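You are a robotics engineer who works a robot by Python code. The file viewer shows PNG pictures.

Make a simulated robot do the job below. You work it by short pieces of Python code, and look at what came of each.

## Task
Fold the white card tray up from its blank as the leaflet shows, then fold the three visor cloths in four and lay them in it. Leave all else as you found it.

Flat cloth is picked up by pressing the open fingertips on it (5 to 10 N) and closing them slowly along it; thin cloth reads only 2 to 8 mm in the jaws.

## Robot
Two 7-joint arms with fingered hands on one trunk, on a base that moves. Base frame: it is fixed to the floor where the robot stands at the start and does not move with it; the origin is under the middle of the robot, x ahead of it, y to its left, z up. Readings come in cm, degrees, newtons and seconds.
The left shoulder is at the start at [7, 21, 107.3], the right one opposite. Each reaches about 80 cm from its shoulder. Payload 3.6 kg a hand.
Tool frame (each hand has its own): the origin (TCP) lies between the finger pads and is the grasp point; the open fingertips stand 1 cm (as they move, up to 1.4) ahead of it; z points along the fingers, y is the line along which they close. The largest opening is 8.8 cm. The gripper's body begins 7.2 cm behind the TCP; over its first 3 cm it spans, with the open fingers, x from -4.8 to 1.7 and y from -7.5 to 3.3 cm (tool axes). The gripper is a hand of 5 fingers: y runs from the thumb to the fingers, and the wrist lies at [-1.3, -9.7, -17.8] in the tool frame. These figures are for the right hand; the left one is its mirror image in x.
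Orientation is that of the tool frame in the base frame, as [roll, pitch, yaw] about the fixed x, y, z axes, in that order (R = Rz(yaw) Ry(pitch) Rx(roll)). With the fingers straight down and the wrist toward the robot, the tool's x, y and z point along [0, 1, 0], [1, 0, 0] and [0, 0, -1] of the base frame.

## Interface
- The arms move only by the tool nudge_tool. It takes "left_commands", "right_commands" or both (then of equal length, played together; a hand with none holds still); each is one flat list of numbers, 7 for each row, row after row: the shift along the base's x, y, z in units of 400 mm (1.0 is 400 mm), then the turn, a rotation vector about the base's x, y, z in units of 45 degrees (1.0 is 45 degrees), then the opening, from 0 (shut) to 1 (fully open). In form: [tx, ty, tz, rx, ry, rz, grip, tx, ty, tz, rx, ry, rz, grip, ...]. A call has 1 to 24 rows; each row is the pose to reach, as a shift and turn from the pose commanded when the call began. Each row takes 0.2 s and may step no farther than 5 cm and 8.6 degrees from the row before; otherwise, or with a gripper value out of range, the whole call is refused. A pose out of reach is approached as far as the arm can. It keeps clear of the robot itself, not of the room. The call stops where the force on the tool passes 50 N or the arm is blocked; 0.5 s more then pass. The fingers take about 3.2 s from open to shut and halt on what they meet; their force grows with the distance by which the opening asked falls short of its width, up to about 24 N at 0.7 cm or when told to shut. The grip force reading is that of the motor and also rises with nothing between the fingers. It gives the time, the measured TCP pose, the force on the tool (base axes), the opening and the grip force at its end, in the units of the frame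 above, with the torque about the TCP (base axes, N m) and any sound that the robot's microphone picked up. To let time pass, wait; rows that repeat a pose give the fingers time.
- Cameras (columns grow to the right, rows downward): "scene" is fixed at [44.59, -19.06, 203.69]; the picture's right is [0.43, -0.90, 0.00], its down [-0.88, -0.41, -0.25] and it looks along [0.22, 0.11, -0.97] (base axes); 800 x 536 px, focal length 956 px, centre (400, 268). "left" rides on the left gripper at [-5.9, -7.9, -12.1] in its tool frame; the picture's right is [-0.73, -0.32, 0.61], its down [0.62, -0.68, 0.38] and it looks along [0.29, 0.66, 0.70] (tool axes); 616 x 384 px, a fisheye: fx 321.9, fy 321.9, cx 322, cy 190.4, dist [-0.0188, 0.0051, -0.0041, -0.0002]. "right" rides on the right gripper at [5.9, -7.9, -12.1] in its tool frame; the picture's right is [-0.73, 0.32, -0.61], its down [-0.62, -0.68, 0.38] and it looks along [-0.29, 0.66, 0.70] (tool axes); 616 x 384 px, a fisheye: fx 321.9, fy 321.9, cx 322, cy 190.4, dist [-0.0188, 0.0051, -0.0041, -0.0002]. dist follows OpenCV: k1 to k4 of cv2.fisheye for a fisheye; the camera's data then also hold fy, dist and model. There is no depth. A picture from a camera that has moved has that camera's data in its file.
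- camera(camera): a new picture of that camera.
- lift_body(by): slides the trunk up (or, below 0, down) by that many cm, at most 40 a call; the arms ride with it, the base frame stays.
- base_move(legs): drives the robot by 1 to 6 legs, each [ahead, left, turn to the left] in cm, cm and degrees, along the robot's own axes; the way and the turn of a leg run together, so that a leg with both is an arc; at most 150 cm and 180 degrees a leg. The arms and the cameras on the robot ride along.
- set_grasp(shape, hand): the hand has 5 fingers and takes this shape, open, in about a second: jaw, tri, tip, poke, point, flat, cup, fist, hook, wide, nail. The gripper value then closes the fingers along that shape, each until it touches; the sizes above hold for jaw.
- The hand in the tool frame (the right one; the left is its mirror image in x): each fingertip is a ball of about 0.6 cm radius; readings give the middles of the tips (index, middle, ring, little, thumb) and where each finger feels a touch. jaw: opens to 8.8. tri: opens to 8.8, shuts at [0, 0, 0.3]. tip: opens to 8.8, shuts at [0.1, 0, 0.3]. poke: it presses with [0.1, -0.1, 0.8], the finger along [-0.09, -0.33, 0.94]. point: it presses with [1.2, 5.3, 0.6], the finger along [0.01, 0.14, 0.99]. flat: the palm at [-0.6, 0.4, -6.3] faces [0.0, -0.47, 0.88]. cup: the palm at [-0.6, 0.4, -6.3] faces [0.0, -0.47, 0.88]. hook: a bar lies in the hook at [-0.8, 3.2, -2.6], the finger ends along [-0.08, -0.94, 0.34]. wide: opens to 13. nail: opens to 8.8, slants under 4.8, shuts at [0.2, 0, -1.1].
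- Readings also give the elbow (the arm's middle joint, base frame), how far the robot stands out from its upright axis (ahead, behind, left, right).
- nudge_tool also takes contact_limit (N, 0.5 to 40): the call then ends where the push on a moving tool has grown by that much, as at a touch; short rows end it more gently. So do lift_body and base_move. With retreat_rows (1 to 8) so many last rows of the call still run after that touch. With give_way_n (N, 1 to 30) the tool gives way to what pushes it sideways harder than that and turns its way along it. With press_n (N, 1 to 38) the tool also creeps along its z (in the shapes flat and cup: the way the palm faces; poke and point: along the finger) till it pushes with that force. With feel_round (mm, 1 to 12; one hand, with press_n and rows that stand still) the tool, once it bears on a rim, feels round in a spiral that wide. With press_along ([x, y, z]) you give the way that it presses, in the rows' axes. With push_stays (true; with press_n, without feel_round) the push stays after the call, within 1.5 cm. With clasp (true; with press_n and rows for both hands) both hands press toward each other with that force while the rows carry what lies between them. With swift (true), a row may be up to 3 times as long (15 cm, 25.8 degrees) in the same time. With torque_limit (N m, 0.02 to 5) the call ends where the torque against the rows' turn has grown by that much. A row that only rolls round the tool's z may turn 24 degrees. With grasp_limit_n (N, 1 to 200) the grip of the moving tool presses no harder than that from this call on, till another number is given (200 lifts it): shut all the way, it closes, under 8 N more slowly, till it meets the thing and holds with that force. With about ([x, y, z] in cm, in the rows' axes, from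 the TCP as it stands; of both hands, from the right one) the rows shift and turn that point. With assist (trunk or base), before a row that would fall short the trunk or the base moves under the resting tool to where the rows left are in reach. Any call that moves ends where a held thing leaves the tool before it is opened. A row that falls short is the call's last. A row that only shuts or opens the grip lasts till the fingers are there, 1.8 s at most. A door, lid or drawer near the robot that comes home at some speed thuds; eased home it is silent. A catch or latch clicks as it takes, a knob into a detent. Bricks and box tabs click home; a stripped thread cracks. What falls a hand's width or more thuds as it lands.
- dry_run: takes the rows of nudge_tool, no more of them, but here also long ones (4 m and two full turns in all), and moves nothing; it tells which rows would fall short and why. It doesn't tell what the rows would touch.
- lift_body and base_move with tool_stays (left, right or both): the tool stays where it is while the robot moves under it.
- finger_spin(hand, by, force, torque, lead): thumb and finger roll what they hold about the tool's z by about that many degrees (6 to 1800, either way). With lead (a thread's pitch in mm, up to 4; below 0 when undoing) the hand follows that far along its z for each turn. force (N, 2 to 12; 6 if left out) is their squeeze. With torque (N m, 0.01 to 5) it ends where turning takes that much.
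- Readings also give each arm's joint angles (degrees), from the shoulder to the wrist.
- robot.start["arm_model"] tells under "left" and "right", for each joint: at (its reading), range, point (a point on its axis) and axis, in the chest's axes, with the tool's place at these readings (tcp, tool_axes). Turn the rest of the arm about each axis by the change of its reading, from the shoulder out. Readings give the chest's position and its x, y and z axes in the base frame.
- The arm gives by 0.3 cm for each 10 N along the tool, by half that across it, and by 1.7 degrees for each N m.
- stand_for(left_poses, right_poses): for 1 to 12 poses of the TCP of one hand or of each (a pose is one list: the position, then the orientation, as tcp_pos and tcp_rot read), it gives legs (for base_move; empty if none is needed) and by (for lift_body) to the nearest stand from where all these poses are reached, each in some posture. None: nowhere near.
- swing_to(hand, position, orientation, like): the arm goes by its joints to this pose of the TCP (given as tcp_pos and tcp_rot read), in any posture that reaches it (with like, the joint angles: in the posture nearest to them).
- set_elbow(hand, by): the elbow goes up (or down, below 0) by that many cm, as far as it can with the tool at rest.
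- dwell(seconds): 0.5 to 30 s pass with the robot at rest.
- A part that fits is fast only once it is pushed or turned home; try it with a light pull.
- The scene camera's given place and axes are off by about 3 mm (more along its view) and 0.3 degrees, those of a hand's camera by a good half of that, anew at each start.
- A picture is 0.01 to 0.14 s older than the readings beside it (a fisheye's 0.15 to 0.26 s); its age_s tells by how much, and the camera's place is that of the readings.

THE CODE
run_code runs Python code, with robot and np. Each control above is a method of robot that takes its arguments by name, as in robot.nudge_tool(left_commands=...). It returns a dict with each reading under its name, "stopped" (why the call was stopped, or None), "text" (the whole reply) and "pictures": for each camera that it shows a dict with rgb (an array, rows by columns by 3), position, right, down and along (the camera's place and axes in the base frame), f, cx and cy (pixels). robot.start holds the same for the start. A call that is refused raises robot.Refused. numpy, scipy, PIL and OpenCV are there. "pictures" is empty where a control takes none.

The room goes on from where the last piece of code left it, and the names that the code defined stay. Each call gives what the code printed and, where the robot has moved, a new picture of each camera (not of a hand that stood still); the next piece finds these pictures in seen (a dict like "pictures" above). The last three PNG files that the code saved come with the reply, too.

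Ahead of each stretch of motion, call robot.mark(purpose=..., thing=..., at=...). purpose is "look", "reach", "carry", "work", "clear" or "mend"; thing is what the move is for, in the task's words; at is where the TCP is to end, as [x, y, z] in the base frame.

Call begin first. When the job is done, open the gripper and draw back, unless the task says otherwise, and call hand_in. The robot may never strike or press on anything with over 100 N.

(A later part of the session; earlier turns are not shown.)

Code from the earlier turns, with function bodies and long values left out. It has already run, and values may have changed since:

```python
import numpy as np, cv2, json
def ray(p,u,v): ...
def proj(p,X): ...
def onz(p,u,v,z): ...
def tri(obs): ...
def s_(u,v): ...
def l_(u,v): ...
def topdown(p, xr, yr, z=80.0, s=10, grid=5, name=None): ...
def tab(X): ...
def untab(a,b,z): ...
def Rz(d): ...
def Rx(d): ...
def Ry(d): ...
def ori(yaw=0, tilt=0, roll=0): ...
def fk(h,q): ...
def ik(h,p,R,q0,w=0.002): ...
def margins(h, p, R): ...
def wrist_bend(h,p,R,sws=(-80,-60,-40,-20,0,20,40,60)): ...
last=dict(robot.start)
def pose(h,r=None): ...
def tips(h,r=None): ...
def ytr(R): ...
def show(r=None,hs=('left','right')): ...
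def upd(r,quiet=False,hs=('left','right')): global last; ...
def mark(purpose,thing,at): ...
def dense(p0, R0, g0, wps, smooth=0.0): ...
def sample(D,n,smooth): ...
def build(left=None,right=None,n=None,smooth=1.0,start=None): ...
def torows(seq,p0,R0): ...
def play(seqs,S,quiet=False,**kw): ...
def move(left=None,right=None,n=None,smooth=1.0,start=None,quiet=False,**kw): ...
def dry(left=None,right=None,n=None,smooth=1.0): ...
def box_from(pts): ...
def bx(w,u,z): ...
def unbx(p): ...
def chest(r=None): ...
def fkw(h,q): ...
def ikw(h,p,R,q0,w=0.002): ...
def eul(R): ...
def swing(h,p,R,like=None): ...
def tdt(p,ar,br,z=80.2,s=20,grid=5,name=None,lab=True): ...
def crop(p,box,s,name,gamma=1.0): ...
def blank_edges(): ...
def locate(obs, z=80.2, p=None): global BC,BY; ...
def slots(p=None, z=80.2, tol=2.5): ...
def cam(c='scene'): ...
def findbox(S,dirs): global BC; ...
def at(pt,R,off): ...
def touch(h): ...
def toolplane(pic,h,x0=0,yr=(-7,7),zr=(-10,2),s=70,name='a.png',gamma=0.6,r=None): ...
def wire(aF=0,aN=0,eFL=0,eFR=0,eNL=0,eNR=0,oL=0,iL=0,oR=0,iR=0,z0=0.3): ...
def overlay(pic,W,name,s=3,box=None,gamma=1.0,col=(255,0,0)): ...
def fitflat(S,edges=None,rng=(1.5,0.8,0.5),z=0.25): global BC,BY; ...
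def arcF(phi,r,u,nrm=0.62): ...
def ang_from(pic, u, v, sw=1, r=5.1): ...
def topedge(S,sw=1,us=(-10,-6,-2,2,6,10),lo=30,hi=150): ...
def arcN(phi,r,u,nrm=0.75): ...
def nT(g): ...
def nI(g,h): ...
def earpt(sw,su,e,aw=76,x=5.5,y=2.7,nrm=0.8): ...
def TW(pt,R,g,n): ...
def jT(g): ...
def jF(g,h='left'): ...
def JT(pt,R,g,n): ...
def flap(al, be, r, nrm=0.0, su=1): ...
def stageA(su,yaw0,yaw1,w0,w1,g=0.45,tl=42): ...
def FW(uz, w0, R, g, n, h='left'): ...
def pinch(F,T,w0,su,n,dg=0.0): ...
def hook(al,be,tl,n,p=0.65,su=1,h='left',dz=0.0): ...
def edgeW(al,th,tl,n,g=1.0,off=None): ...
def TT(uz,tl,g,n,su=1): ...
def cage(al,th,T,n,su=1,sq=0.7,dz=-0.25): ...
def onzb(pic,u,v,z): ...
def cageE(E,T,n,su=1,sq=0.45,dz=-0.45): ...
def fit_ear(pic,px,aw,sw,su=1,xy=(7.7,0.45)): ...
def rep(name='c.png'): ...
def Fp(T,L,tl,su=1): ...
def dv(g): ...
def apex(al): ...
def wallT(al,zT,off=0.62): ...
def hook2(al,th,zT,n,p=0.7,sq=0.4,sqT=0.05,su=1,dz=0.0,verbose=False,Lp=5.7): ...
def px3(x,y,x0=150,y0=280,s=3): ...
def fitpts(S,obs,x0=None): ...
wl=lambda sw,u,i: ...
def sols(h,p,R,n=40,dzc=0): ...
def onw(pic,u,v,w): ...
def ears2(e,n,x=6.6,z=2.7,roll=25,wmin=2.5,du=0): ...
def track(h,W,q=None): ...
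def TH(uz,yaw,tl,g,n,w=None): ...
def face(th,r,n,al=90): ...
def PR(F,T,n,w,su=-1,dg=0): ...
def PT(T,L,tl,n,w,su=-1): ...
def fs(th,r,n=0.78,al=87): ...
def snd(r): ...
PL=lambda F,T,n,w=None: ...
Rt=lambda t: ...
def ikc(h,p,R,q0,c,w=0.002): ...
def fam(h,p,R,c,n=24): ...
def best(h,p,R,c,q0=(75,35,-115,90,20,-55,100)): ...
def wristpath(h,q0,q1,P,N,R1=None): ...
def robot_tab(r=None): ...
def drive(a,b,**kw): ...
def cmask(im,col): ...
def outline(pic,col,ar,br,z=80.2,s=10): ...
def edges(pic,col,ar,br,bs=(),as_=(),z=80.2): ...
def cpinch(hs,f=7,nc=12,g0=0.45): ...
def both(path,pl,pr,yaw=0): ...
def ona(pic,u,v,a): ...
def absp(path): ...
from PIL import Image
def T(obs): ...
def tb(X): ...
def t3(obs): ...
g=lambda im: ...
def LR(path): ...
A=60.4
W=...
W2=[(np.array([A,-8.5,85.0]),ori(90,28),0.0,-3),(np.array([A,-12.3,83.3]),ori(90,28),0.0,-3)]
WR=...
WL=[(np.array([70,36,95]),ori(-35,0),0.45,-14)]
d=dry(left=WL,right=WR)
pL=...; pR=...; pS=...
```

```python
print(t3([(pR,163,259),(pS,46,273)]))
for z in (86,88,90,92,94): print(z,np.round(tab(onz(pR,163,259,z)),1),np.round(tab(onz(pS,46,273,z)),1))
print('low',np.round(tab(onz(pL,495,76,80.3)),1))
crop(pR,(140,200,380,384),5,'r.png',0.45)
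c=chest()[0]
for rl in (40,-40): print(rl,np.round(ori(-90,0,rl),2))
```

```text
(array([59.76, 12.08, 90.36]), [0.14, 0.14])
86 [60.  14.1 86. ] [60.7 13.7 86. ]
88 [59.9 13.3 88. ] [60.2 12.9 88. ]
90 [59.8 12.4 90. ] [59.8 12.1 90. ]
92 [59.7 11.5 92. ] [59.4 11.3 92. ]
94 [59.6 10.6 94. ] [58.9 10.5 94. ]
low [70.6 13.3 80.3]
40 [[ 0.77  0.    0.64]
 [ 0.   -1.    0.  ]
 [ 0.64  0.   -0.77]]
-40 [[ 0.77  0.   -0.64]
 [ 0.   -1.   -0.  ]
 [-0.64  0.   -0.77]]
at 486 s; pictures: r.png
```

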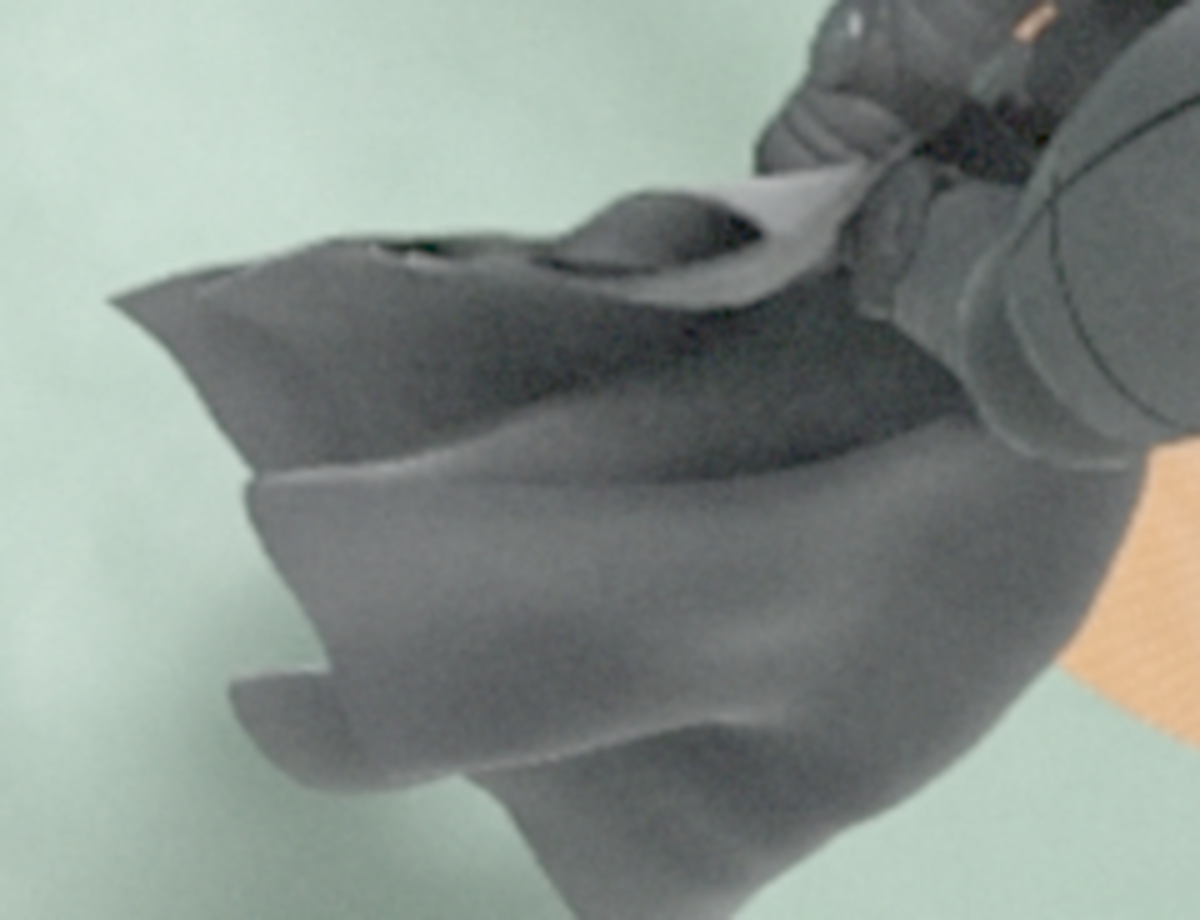

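```python
W=[(np.array([69,13,103.0]),ori(88,8,3),0.0,-3),(np.array([66,13.5,98.0]),ori(86,8,6),0.0,-4),(np.array([60.5,14,91.0]),ori(84,10,10),0.0,-5),(np.array([55.5,14,85.0]),ori(82,12,14),0.0,-5)]
track('right',W)
d=dry(right=W)
```

```text
[ 109.   24. -120.  105.  -47.   25.  143.] 0.02 [ 60. -24. 131.]
[ 107.   21. -126.  109.  -48.   16.  146.] 0.01 [ 61. -23. 129.]
[ 101.   17. -134.  113.  -49.    0.  145.] 0.01 [ 62. -20. 126.]
[  91.   14. -139.  113.  -50.  -10.  142.] 0.01 [ 63. -20. 121.]
17 rows: every row is in reach
right fingertips at the last pose, as now bent (base frame): [[46.0, 33.0, 85.0], [47.6, 34.0, 84.7], [49.0, 33.6, 84.4], [50.5, 33.9, 85.2], [47.1, 33.0, 85.2]]
at 486 s; pictures: scene
```

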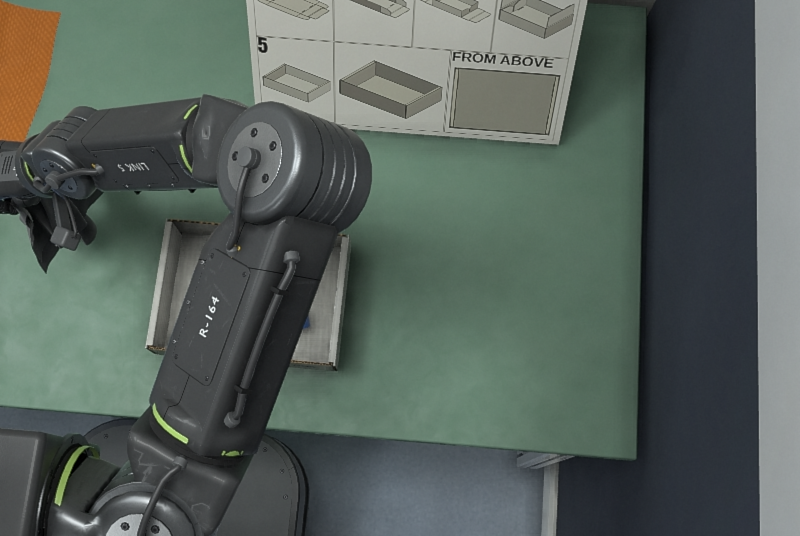

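```python
WL=[(np.array([64,33,94]),ori(-40,0),0.45,-17)]
track('left',WL)
d=dry(left=WL,right=W)
if d['text'].startswith('every'):
    mark('mend','black visor cloth',(55.5,14,85))
    r=move(left=WL,right=W)
    pS=cam('scene'); pR=cam('right'); pL=cam('left')
    Image.fromarray(g(np.vstack([pL['rgb'],pR['rgb']]))).resize((924,1152)).save('h.png')
    a=tdt(pL,(46,84),(-2,30),s=20,grid=2); b=tdt(pS,(46,84),(-2,30),s=20,grid=2)
    Image.fromarray(g(np.hstack([a,b]))).save('m.png')
```

```text
[ 100.   87. -124.  132.   65.  -36.   13.] 0.01 [ 37.  59. 122.]
17 rows: every row is in reach
left fingertips at the last pose, as now bent (base frame): [[50.5, 52.1, 93.6], [51.1, 53.3, 93.6], [51.6, 54.7, 93.9], [52.1, 55.8, 94.9], [45.8, 54.3, 93.6]]
right fingertips at the last pose, as now bent (base frame): [[46.0, 33.0, 85.0], [47.6, 34.0, 84.7], [49.0, 33.6, 84.4], [50.5, 33.9, 85.2], [47.1, 33.0, 85.2]]
t 490.8 stopped None | robot [21.41, 15.61, 20.5] chest z 122.32
  * left joints allow a turn about the tool's z of [200.0, -60.0]
  * right joints allow a turn about the tool's z of [130.0, -300.0]
  left [63.99 32.97 93.95] [-40.3  -0.   -0.2] F [-0.4  0.  -1.1] w 3.94 gf 0.1 elb [ 37.  59. 121.] q [99, 87, -123, 133, 66, -36, 12]
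  right [55.47 14.   85.  ] [82.1 12.  13.8] F [ 0.  -1.1 -0.2] w 0.34 gf 23.8 elb [ 63. -20. 121.] q [91, 14, -139, 114, -48, -11, 141]
at 491 s; pictures: scene, right, left, h.png, m.png
```

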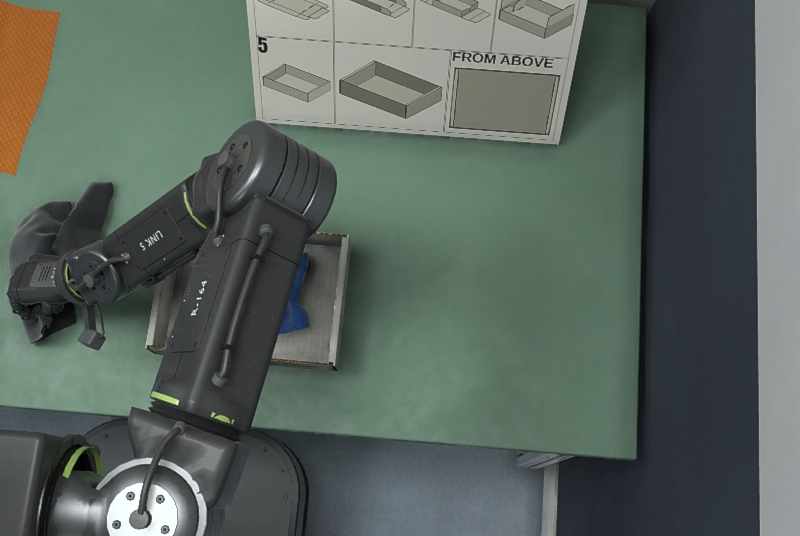

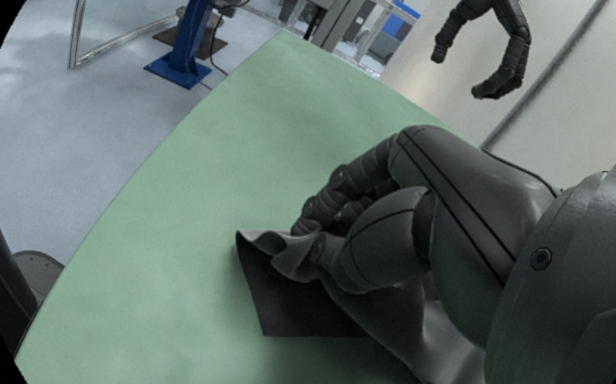

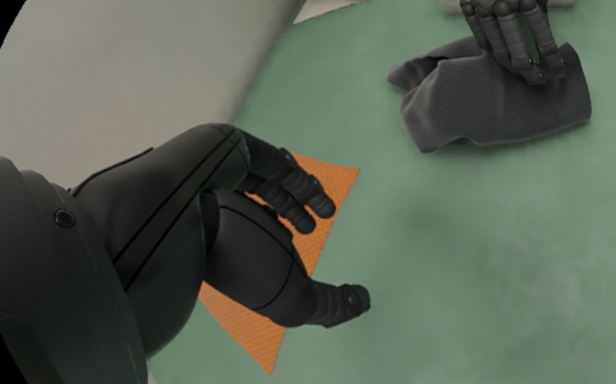

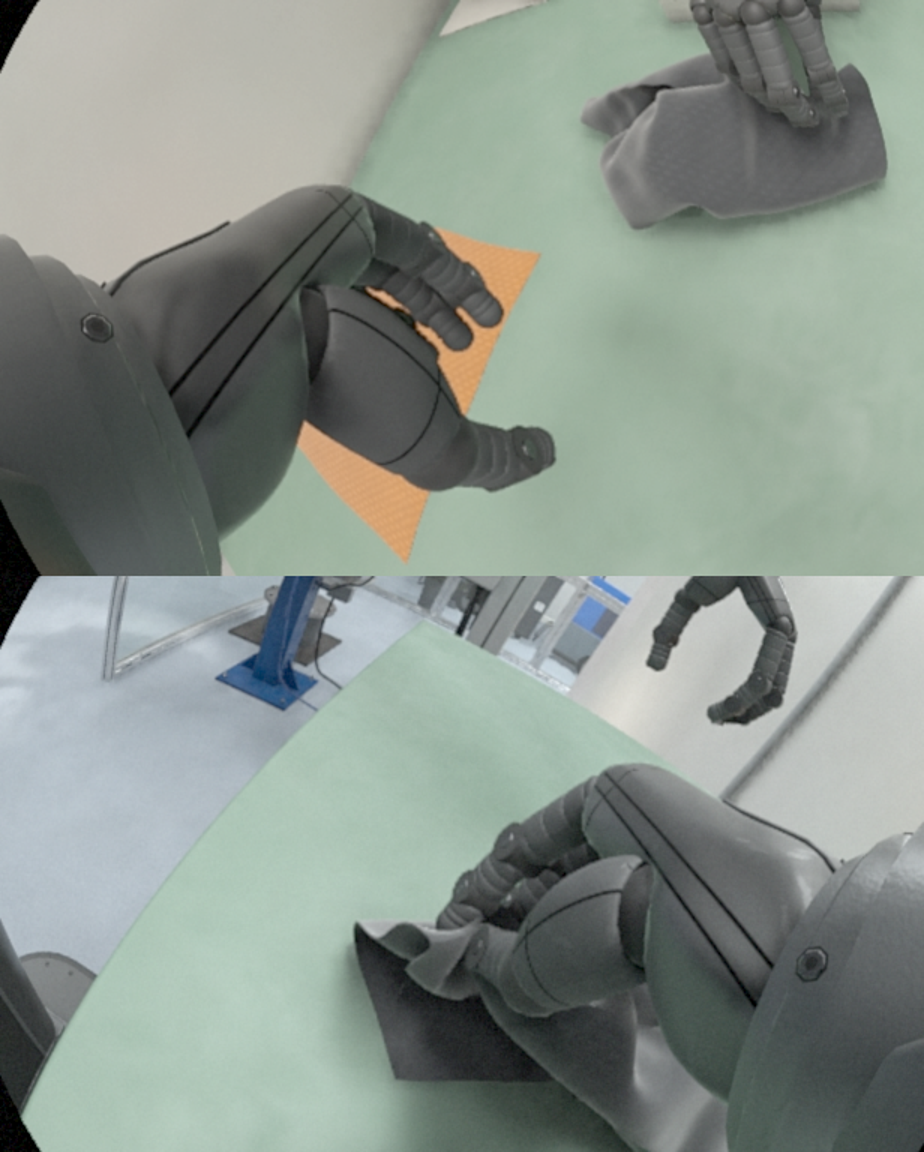

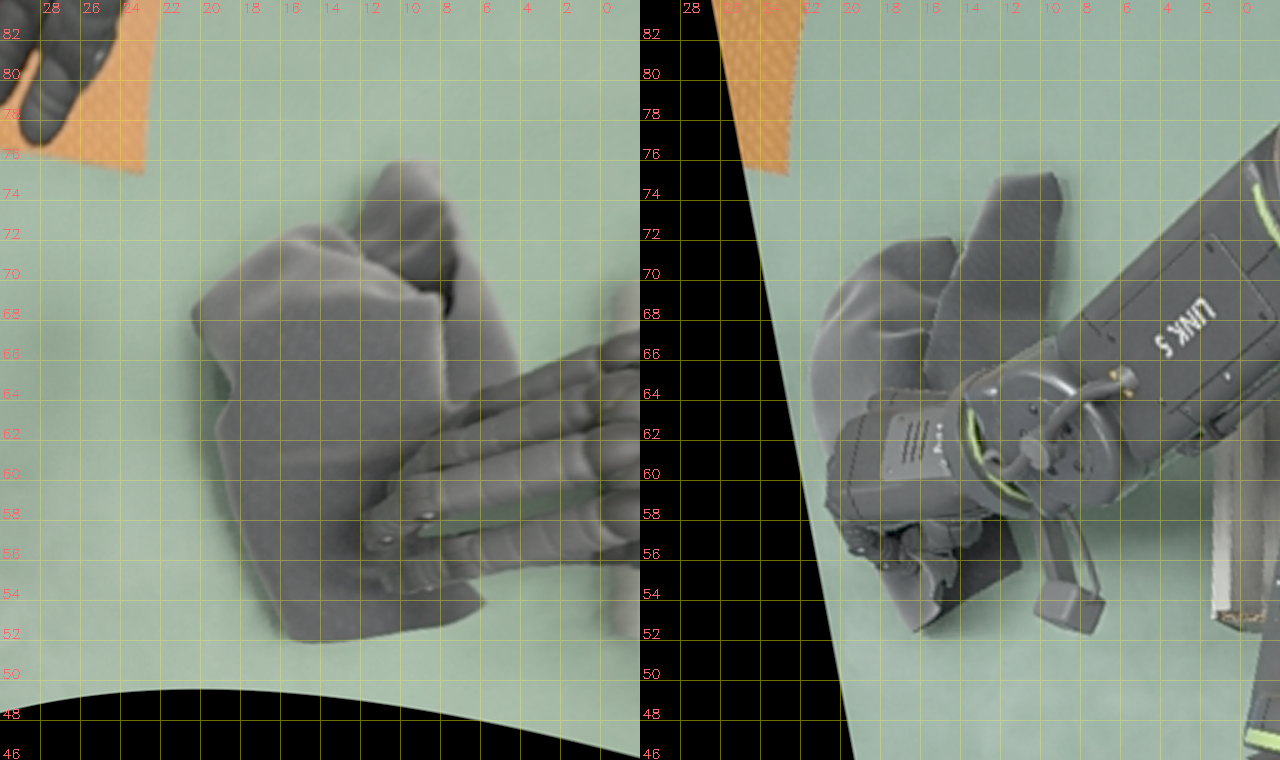

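```python
c=chest()[0]
print(np.round(ori(0,0,45),2))
q0y=(95,25,-118,90,55,-55,85)
for cz in (122.3,132):
    cc=np.array([c[0],c[1],cz]); print('chest',cz)
    for p,R_,nm in [((78,5,105),ori(0,0),'R t0'),((78,5,105),ori(0,-10),'R t-10'),((78,5,105),ori(20,0),'R y20'),((78,2,89),ori(0,0,50),'R roll+50'),((78,2,89),ori(0,0,-50),'R roll-50'),((80,-3,107),ori(0,-5),'R hold')]:
        print('  ',nm,np.round(R_[:,2],2),best('right',p,R_,cc,q0y))
    for p,R_,nm in [((78,10,94),ori(0,0,50),'L roll+50'),((78,10,94),ori(0,0,-50),'L roll-50'),((78,9,113),ori(0,0,-45),'L high-45'),((78,9,113),ori(0,0,45),'L high45'),((80,19,107),ori(0,-5),'L hold')]:
        print('  ',nm,np.round(R_[:,2],2),best('left',p,R_,cc,q0y))
```

```text
[[ 0.    1.    0.  ]
 [ 0.71  0.    0.71]
 [ 0.71  0.   -0.71]]
chest 122.3
   R t0 [ 0.  0. -1.] ([120, 18, -124, 108, 70, -58, 98], 0.0)
   R t-10 [-0.17  0.   -0.98] ([119, 17, -123, 100, 86, -58, 84], 0.0)
   R y20 [ 0.  0. -1.] ([109, 28, -112, 109, 66, -56, 72], 0.0)
   R roll+50 [ 0.    0.77 -0.64] ([54, 47, -85, 101, 27, -18, 102], 0.0)
   R roll-50 [ 0.   -0.77 -0.64] ([99, -17, -146, 78, 73, -80, 85], 0.9)
   R hold [-0.09  0.   -1.  ] ([121, 31, -123, 106, 78, -58, 78], 0.0)
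   L roll+50 [ 0.    0.77 -0.64] ([107, -22, -146, 79, 82, -80, 82], 0.3)
   L roll-50 [ 0.   -0.77 -0.64] ([63, 46, -89, 107, 28, -25, 108], 0.0)
   L high-45 [ 0.   -0.71 -0.71] ([101, 47, -98, 117, 61, -39, 103], 0.0)
   L high45 [ 0.    0.71 -0.71] ([135, -15, -135, 87, 98, -79, 68], 0.0)
   L hold [-0.09  0.   -1.  ] ([121, 34, -123, 107, 78, -58, 77], 0.0)
chest 132
   R t0 [ 0.  0. -1.] ([105, 17, -125, 105, 54, -60, 105], 0.0)
   R t-10 [-0.17  0.   -0.98] ([104, 17, -123, 98, 70, -57, 91], 0.0)
   R y20 [ 0.  0. -1.] ([98, 26, -117, 106, 50, -52, 81], 0.0)
   R roll+50 [ 0.    0.77 -0.64] ([39, 38, -77, 84, 32, -8, 85], 0.0)
   R roll-50 [ 0.   -0.77 -0.64] ([77, -17, -146, 58, 61, -80, 81], 1.1)
   R hold [-0.09  0.   -1.  ] ([106, 31, -122, 105, 62, -56, 86], 0.0)
   L roll+50 [ 0.    0.77 -0.64] ([88, -20, -146, 65, 69, -80, 82], 1.6)
   L roll-50 [ 0.   -0.77 -0.64] ([45, 40, -80, 93, 23, -17, 99], 0.0)
   L high-45 [ 0.   -0.71 -0.71] ([85, 46, -98, 115, 42, -35, 109], 0.0)
   L high45 [ 0.    0.71 -0.71] ([121, -17, -137, 86, 88, -80, 78], 0.0)
   L hold [-0.09  0.   -1.  ] ([106, 34, -122, 106, 61, -56, 85], 0.0)
at 491 s; pictures: none, as the robot has not moved
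```

```python
p0,_=pose('right'); q0=last['right_joint angles']
Pt=np.array([78,6.0,106.0]); Rt=ori(0,0); qb,e=best('right',Pt,Rt,c,q0y)
out=wristpath('right',q0,qb,[p0,(59,13,96),(67,10,104.5),Pt],22,Rt)
WR=[(o[0],o[1],0.0,-1) for o in out]
WL=[(np.array([72,30,99]),ori(-20,0,-22),0.55,-11),(np.array([78,23,102]),ori(0,0,-50),0.6,-11)]
track('left',WL)
d=dry(left=WL,right=WR)
if d['text'].startswith('every'):
    mark('mend','black visor cloth',Pt)
    r=move(left=WL,right=WR)
    pS=cam('scene'); pR=cam('right'); pL=cam('left')
    Image.fromarray(g(np.vstack([pL['rgb'],pR['rgb']]))).resize((924,1152)).save('h.png')
```

```text
[ 101.   75. -116.  117.   90.  -33.   26.] 0.01 [ 43.  57. 123.]
[  90.   67. -108.  112.   81.  -14.   65.] 0.07 [ 47.  55. 121.]
22 rows: every row is in reach
left fingertips at the last pose, as now bent (base frame): [[67.5, 49.3, 102.2], [67.3, 50.2, 101.1], [66.9, 51.3, 100.2], [66.4, 52.7, 99.9], [62.5, 47.8, 101.8]]
right fingertips at the last pose, as now bent (base frame): [[71.2, 34.0, 105.8], [72.3, 32.5, 105.7], [72.1, 31.0, 105.9], [72.6, 29.9, 107.0], [71.3, 33.0, 106.2]]
t 496.0 stopped None | robot [21.41, 15.61, 20.5] chest z 122.27
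  * left joints allow a turn about the tool's z of [0.0, -130.0]
  * right joints allow a turn about the tool's z of [80.0, -130.0]
  left [ 78.05  23.01 102.02] [ -0.2  -0.3 -49.8] F [ 0.2 -1.1 -1.2] w 5.36 gf 0.1 elb [ 47.  55. 122.] q [96, 66, -115, 113, 80, -12, 68]
  right [ 77.94   6.08 106.  ] [-0.  -0.   0.2] F [-0.4 -0.3  0.2] w 0.34 gf 24.4 elb [ 59. -19. 138.] q [124, 14, -126, 108, 74, -56, 99]
at 498 s; pictures: scene, right, left, h.png
```

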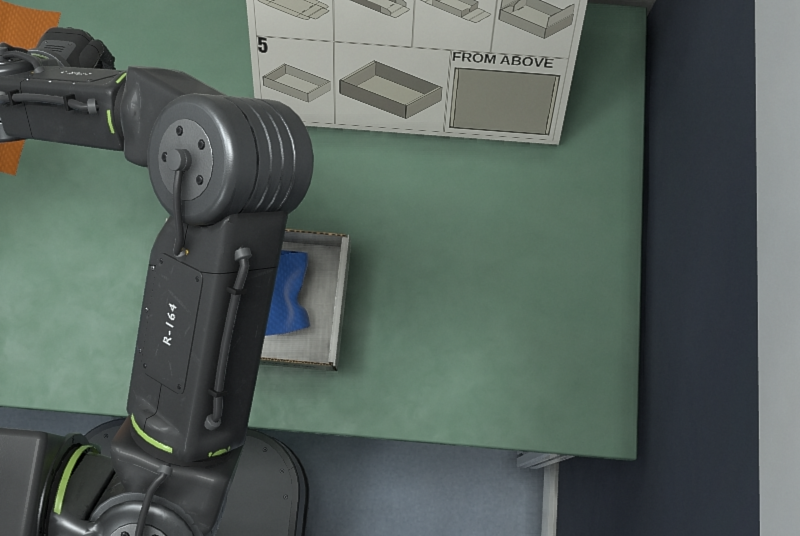

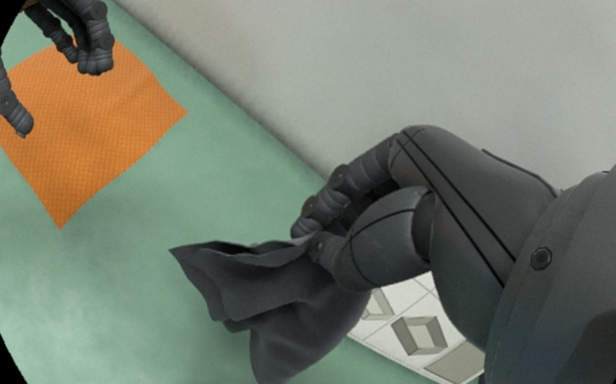

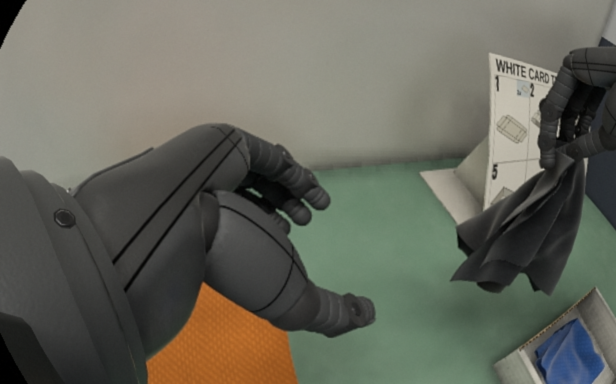

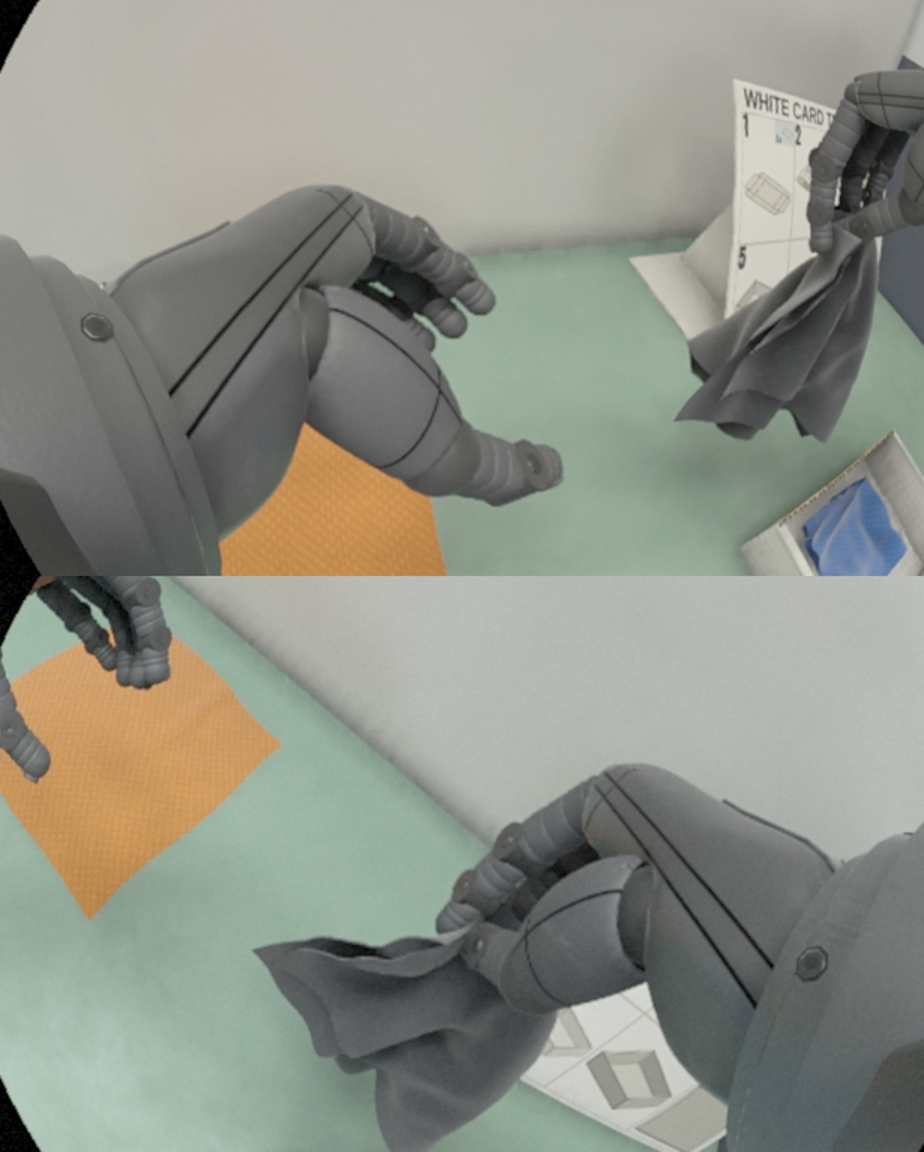

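```python
pR=cam('right'); pL=cam('left')
crop(pL,(430,140,600,310),6,'l.png',0.45)
crop(pR,(150,210,330,350),6,'r.png',0.45)
print(t3([(pL,449,280),(pR,168,249.5)]))
```

```text
(array([77.53, 11.27, 94.57]), [0.04, 0.04])
at 498 s; pictures: l.png, r.png
```

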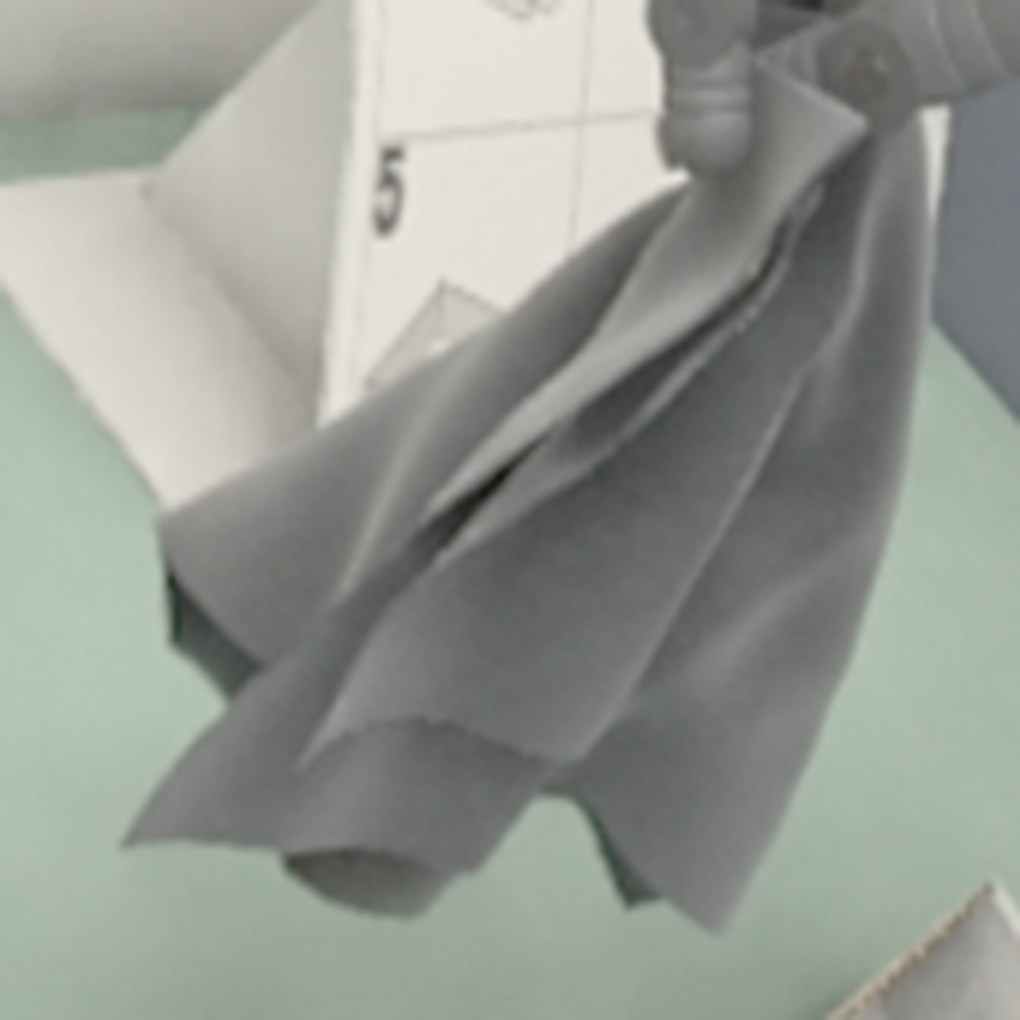

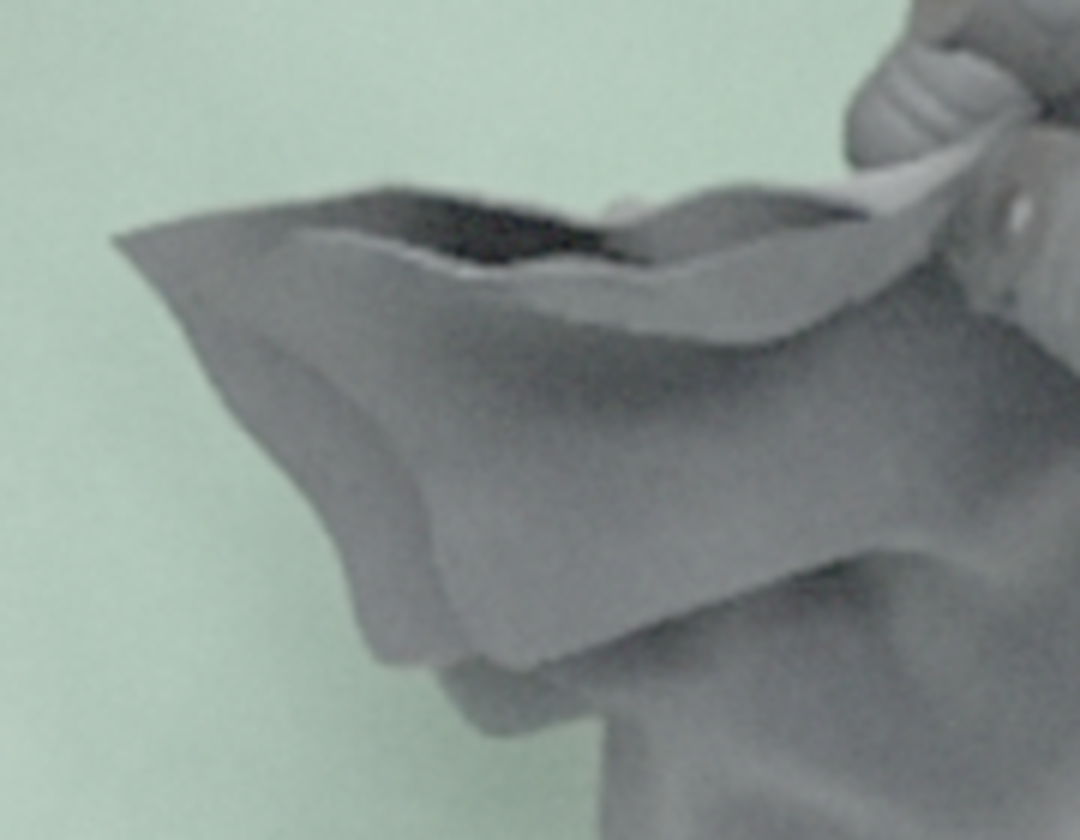

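```python
print('T_R',t3([(pL,479.7,268.3),(pR,184,260)]))
print('upper edge',t3([(pL,500,226.7),(pR,214,241)]))
print('lower edge end',t3([(pL,509,285.3),(pR,213,320)]))
print('T_R lower end',t3([(pL,526,267),(pR,237,321)]))
print(last['left_fingertips'])
```

```text
T_R (array([76.72, 10.05, 97.06]), [0.06, 0.06])
upper edge (array([ 77.74,   9.5 , 100.62]), [0.02, 0.02])
lower edge end (array([74.84,  5.72, 94.9 ]), [0.03, 0.03])
T_R lower end (array([75.21,  4.72, 96.9 ]), [0.11, 0.11])
[[-0.5, 3.21, 0.26], [0.91, 3.16, 0.41], [2.28, 3.22, 0.01], [3.56, 3.43, -1.03], [-0.05, -3.39, 0.27]]
at 498 s; pictures: none, as the robot has not moved
```

```python
Rg=ori(-22,0,-70); print(np.round(Rg,2))
G=np.array([76.85,9.46,95.9]); zg=Rg[:,2]
WL=[(G-6*zg,Rg,0.45,-6),(G,Rg,0.45,-5)]
track('left',WL)
d=dry(left=WL)
if d['text'].startswith('every'):
    mark('mend','black visor cloth',G)
    r=move(left=WL)
    pS=cam('scene'); pR=cam('right'); pL=cam('left')
    crop(pL,(250,120,520,384),4,'l.png',0.45)
    crop(pR,(80,160,340,360),4,'r.png',0.45)
    print(np.round(tips('left'),2).tolist())
```

```text
[[ 0.13  0.93 -0.35]
 [ 0.32 -0.37 -0.87]
 [-0.94  0.   -0.34]]
[  97.   37. -141.   84.   49.   41.  114.] 0.05 [ 58.  45. 123.]
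[  91.   34. -135.   88.   54.   33.  106.] 0.01 [ 59.  44. 121.]
11 rows: every row is in reach
left fingertips at the last pose, as now bent (base frame): [[71.8, 35.3, 96.2], [71.8, 35.8, 94.9], [71.8, 36.6, 93.7], [72.1, 37.9, 92.8], [65.3, 35.6, 95.8]]
t 500.6 stopped None | robot [21.41, 15.61, 20.5] chest z 122.34
  * left joints allow a turn about the tool's z of [60.0, -120.0]
  left [76.88  9.42 95.92] [-21.7  -0.1 -70.1] F [-0.1 -0.5  0. ] w 3.91 gf 0.1 elb [ 52.  47. 108.] q [50, 43, -72, 89, 137, -28, -4]
[[79.01, 8.05, 96.21], [79.26, 8.5, 95.05], [79.69, 9.15, 93.83], [80.23, 10.36, 92.96], [74.38, 10.24, 95.9]]
at 501 s; pictures: scene, left, l.png, r.png
```

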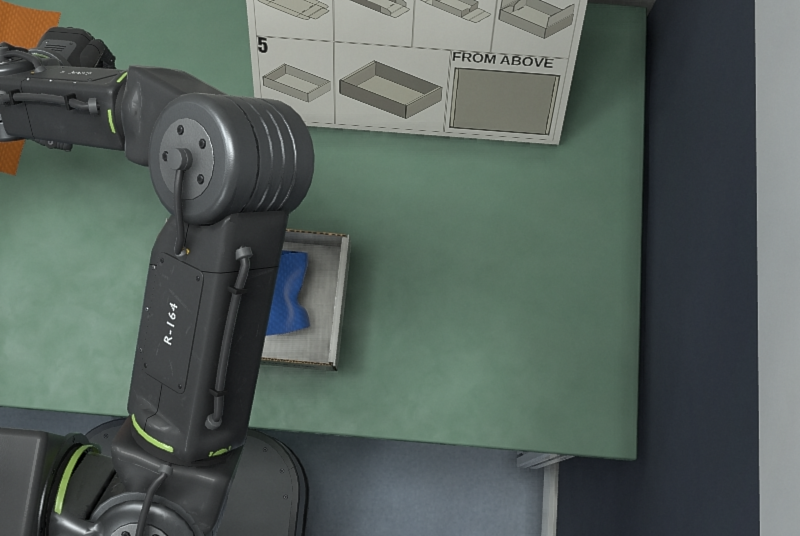

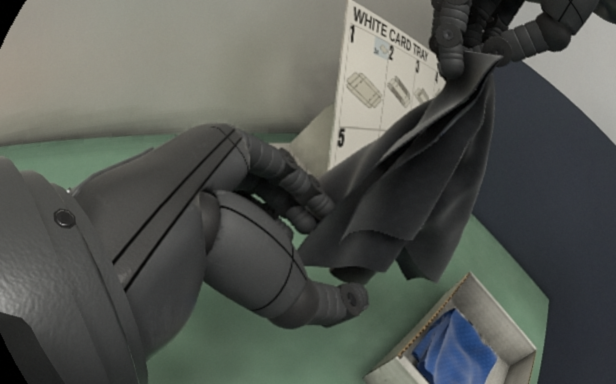

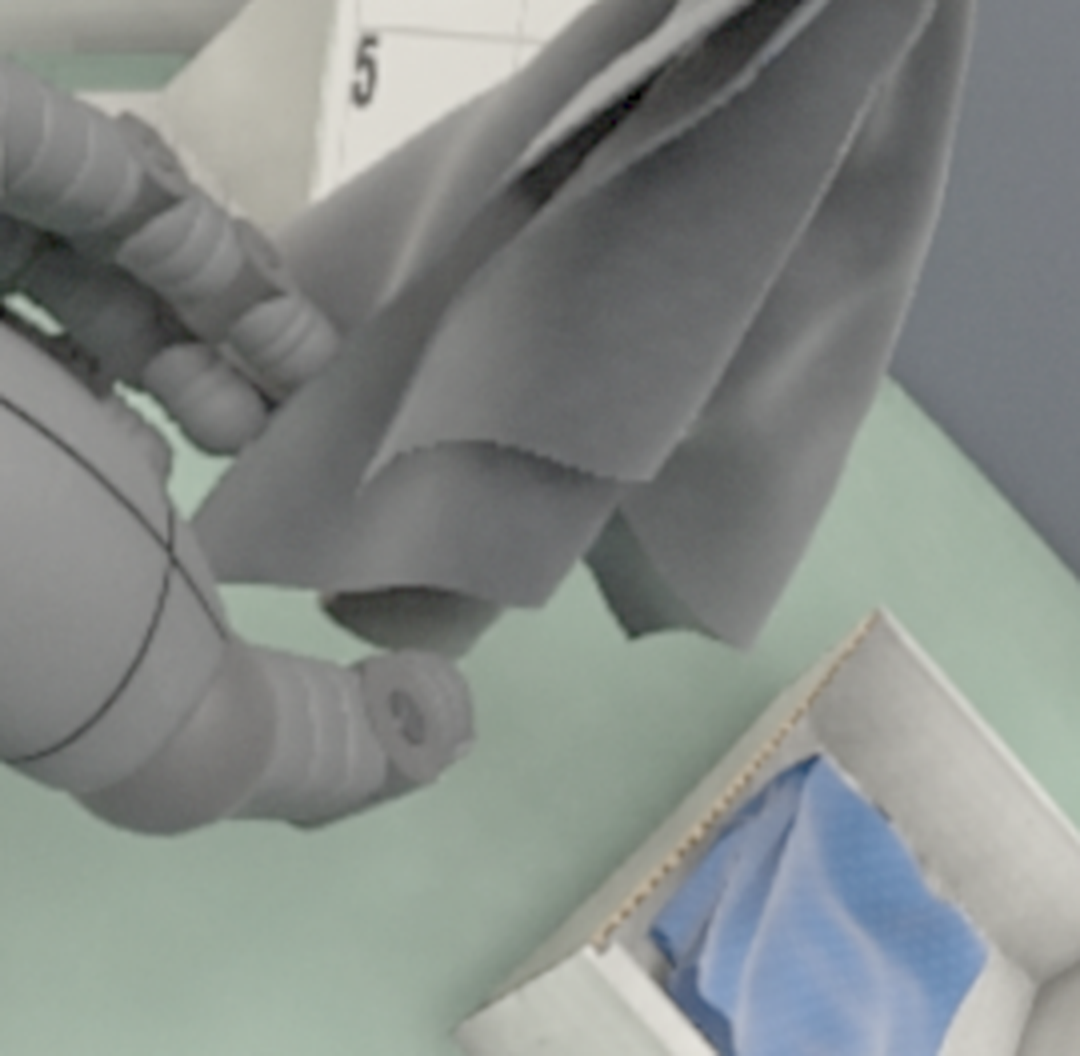

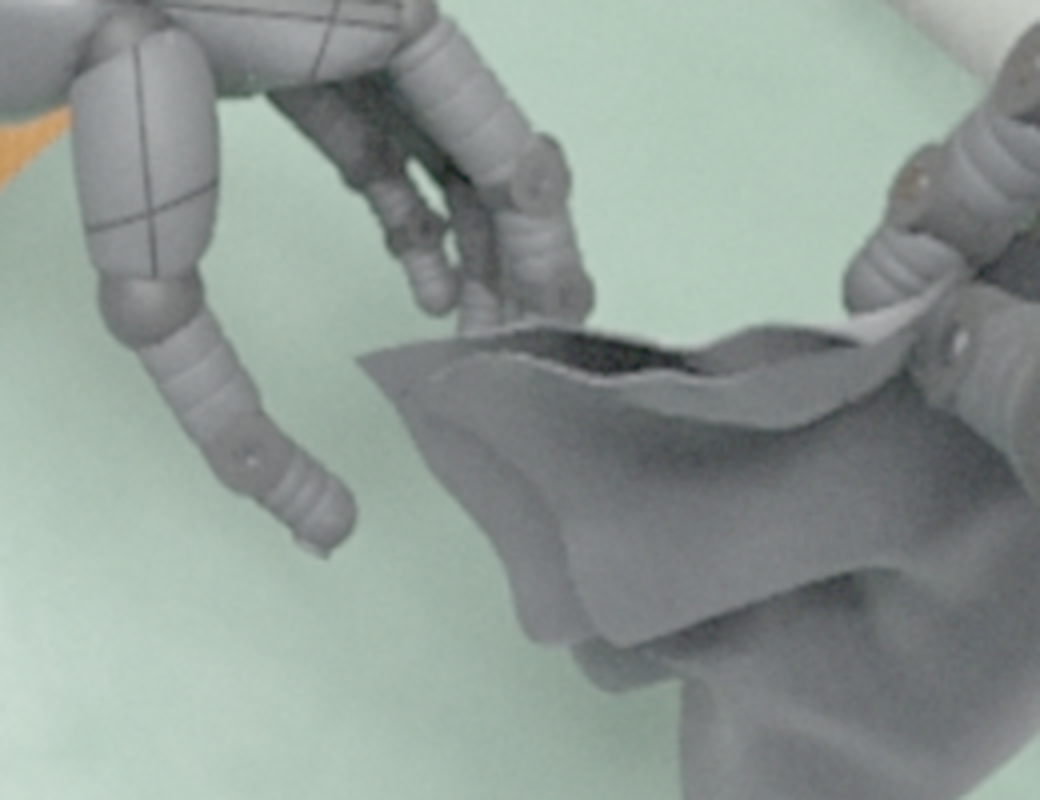

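```python
r=move(left=[(G,Rg,0.0,-10),(G,Rg,0.0,-3)],grasp_limit_n=12,smooth=0)
print(last['left_fingertips']); touch('left')
pS=cam('scene'); pR=cam('right'); pL=cam('left')
crop(pL,(250,120,520,384),4,'l.png',0.45)
crop(pR,(80,160,340,360),4,'r.png',0.45)
```

```text
t 505.0 stopped None | robot [21.41, 15.61, 20.5] chest z 122.34
  * left_mean force [-0.01, -0.62, 0.17]
  * right_mean force [-0.76, 0.16, 0.36]
  * left joints allow a turn about the tool's z of [60.0, -120.0]
  left [76.79  9.39 95.84] [-22.2  -0.2 -70.2] F [-0.1 -0.8  0.3] w 0.25 gf 11.5 elb [ 52.  47. 107.] q [50, 43, -72, 89, 138, -29, -5]
[[-0.56, 0.67, 0.22], [0.86, 0.45, 0.16], [2.26, 0.19, 0.0], [3.48, 0.25, -1.03], [0.0, -0.19, -0.13]]
  no touch
at 507 s; pictures: scene, left, l.png, r.png
```

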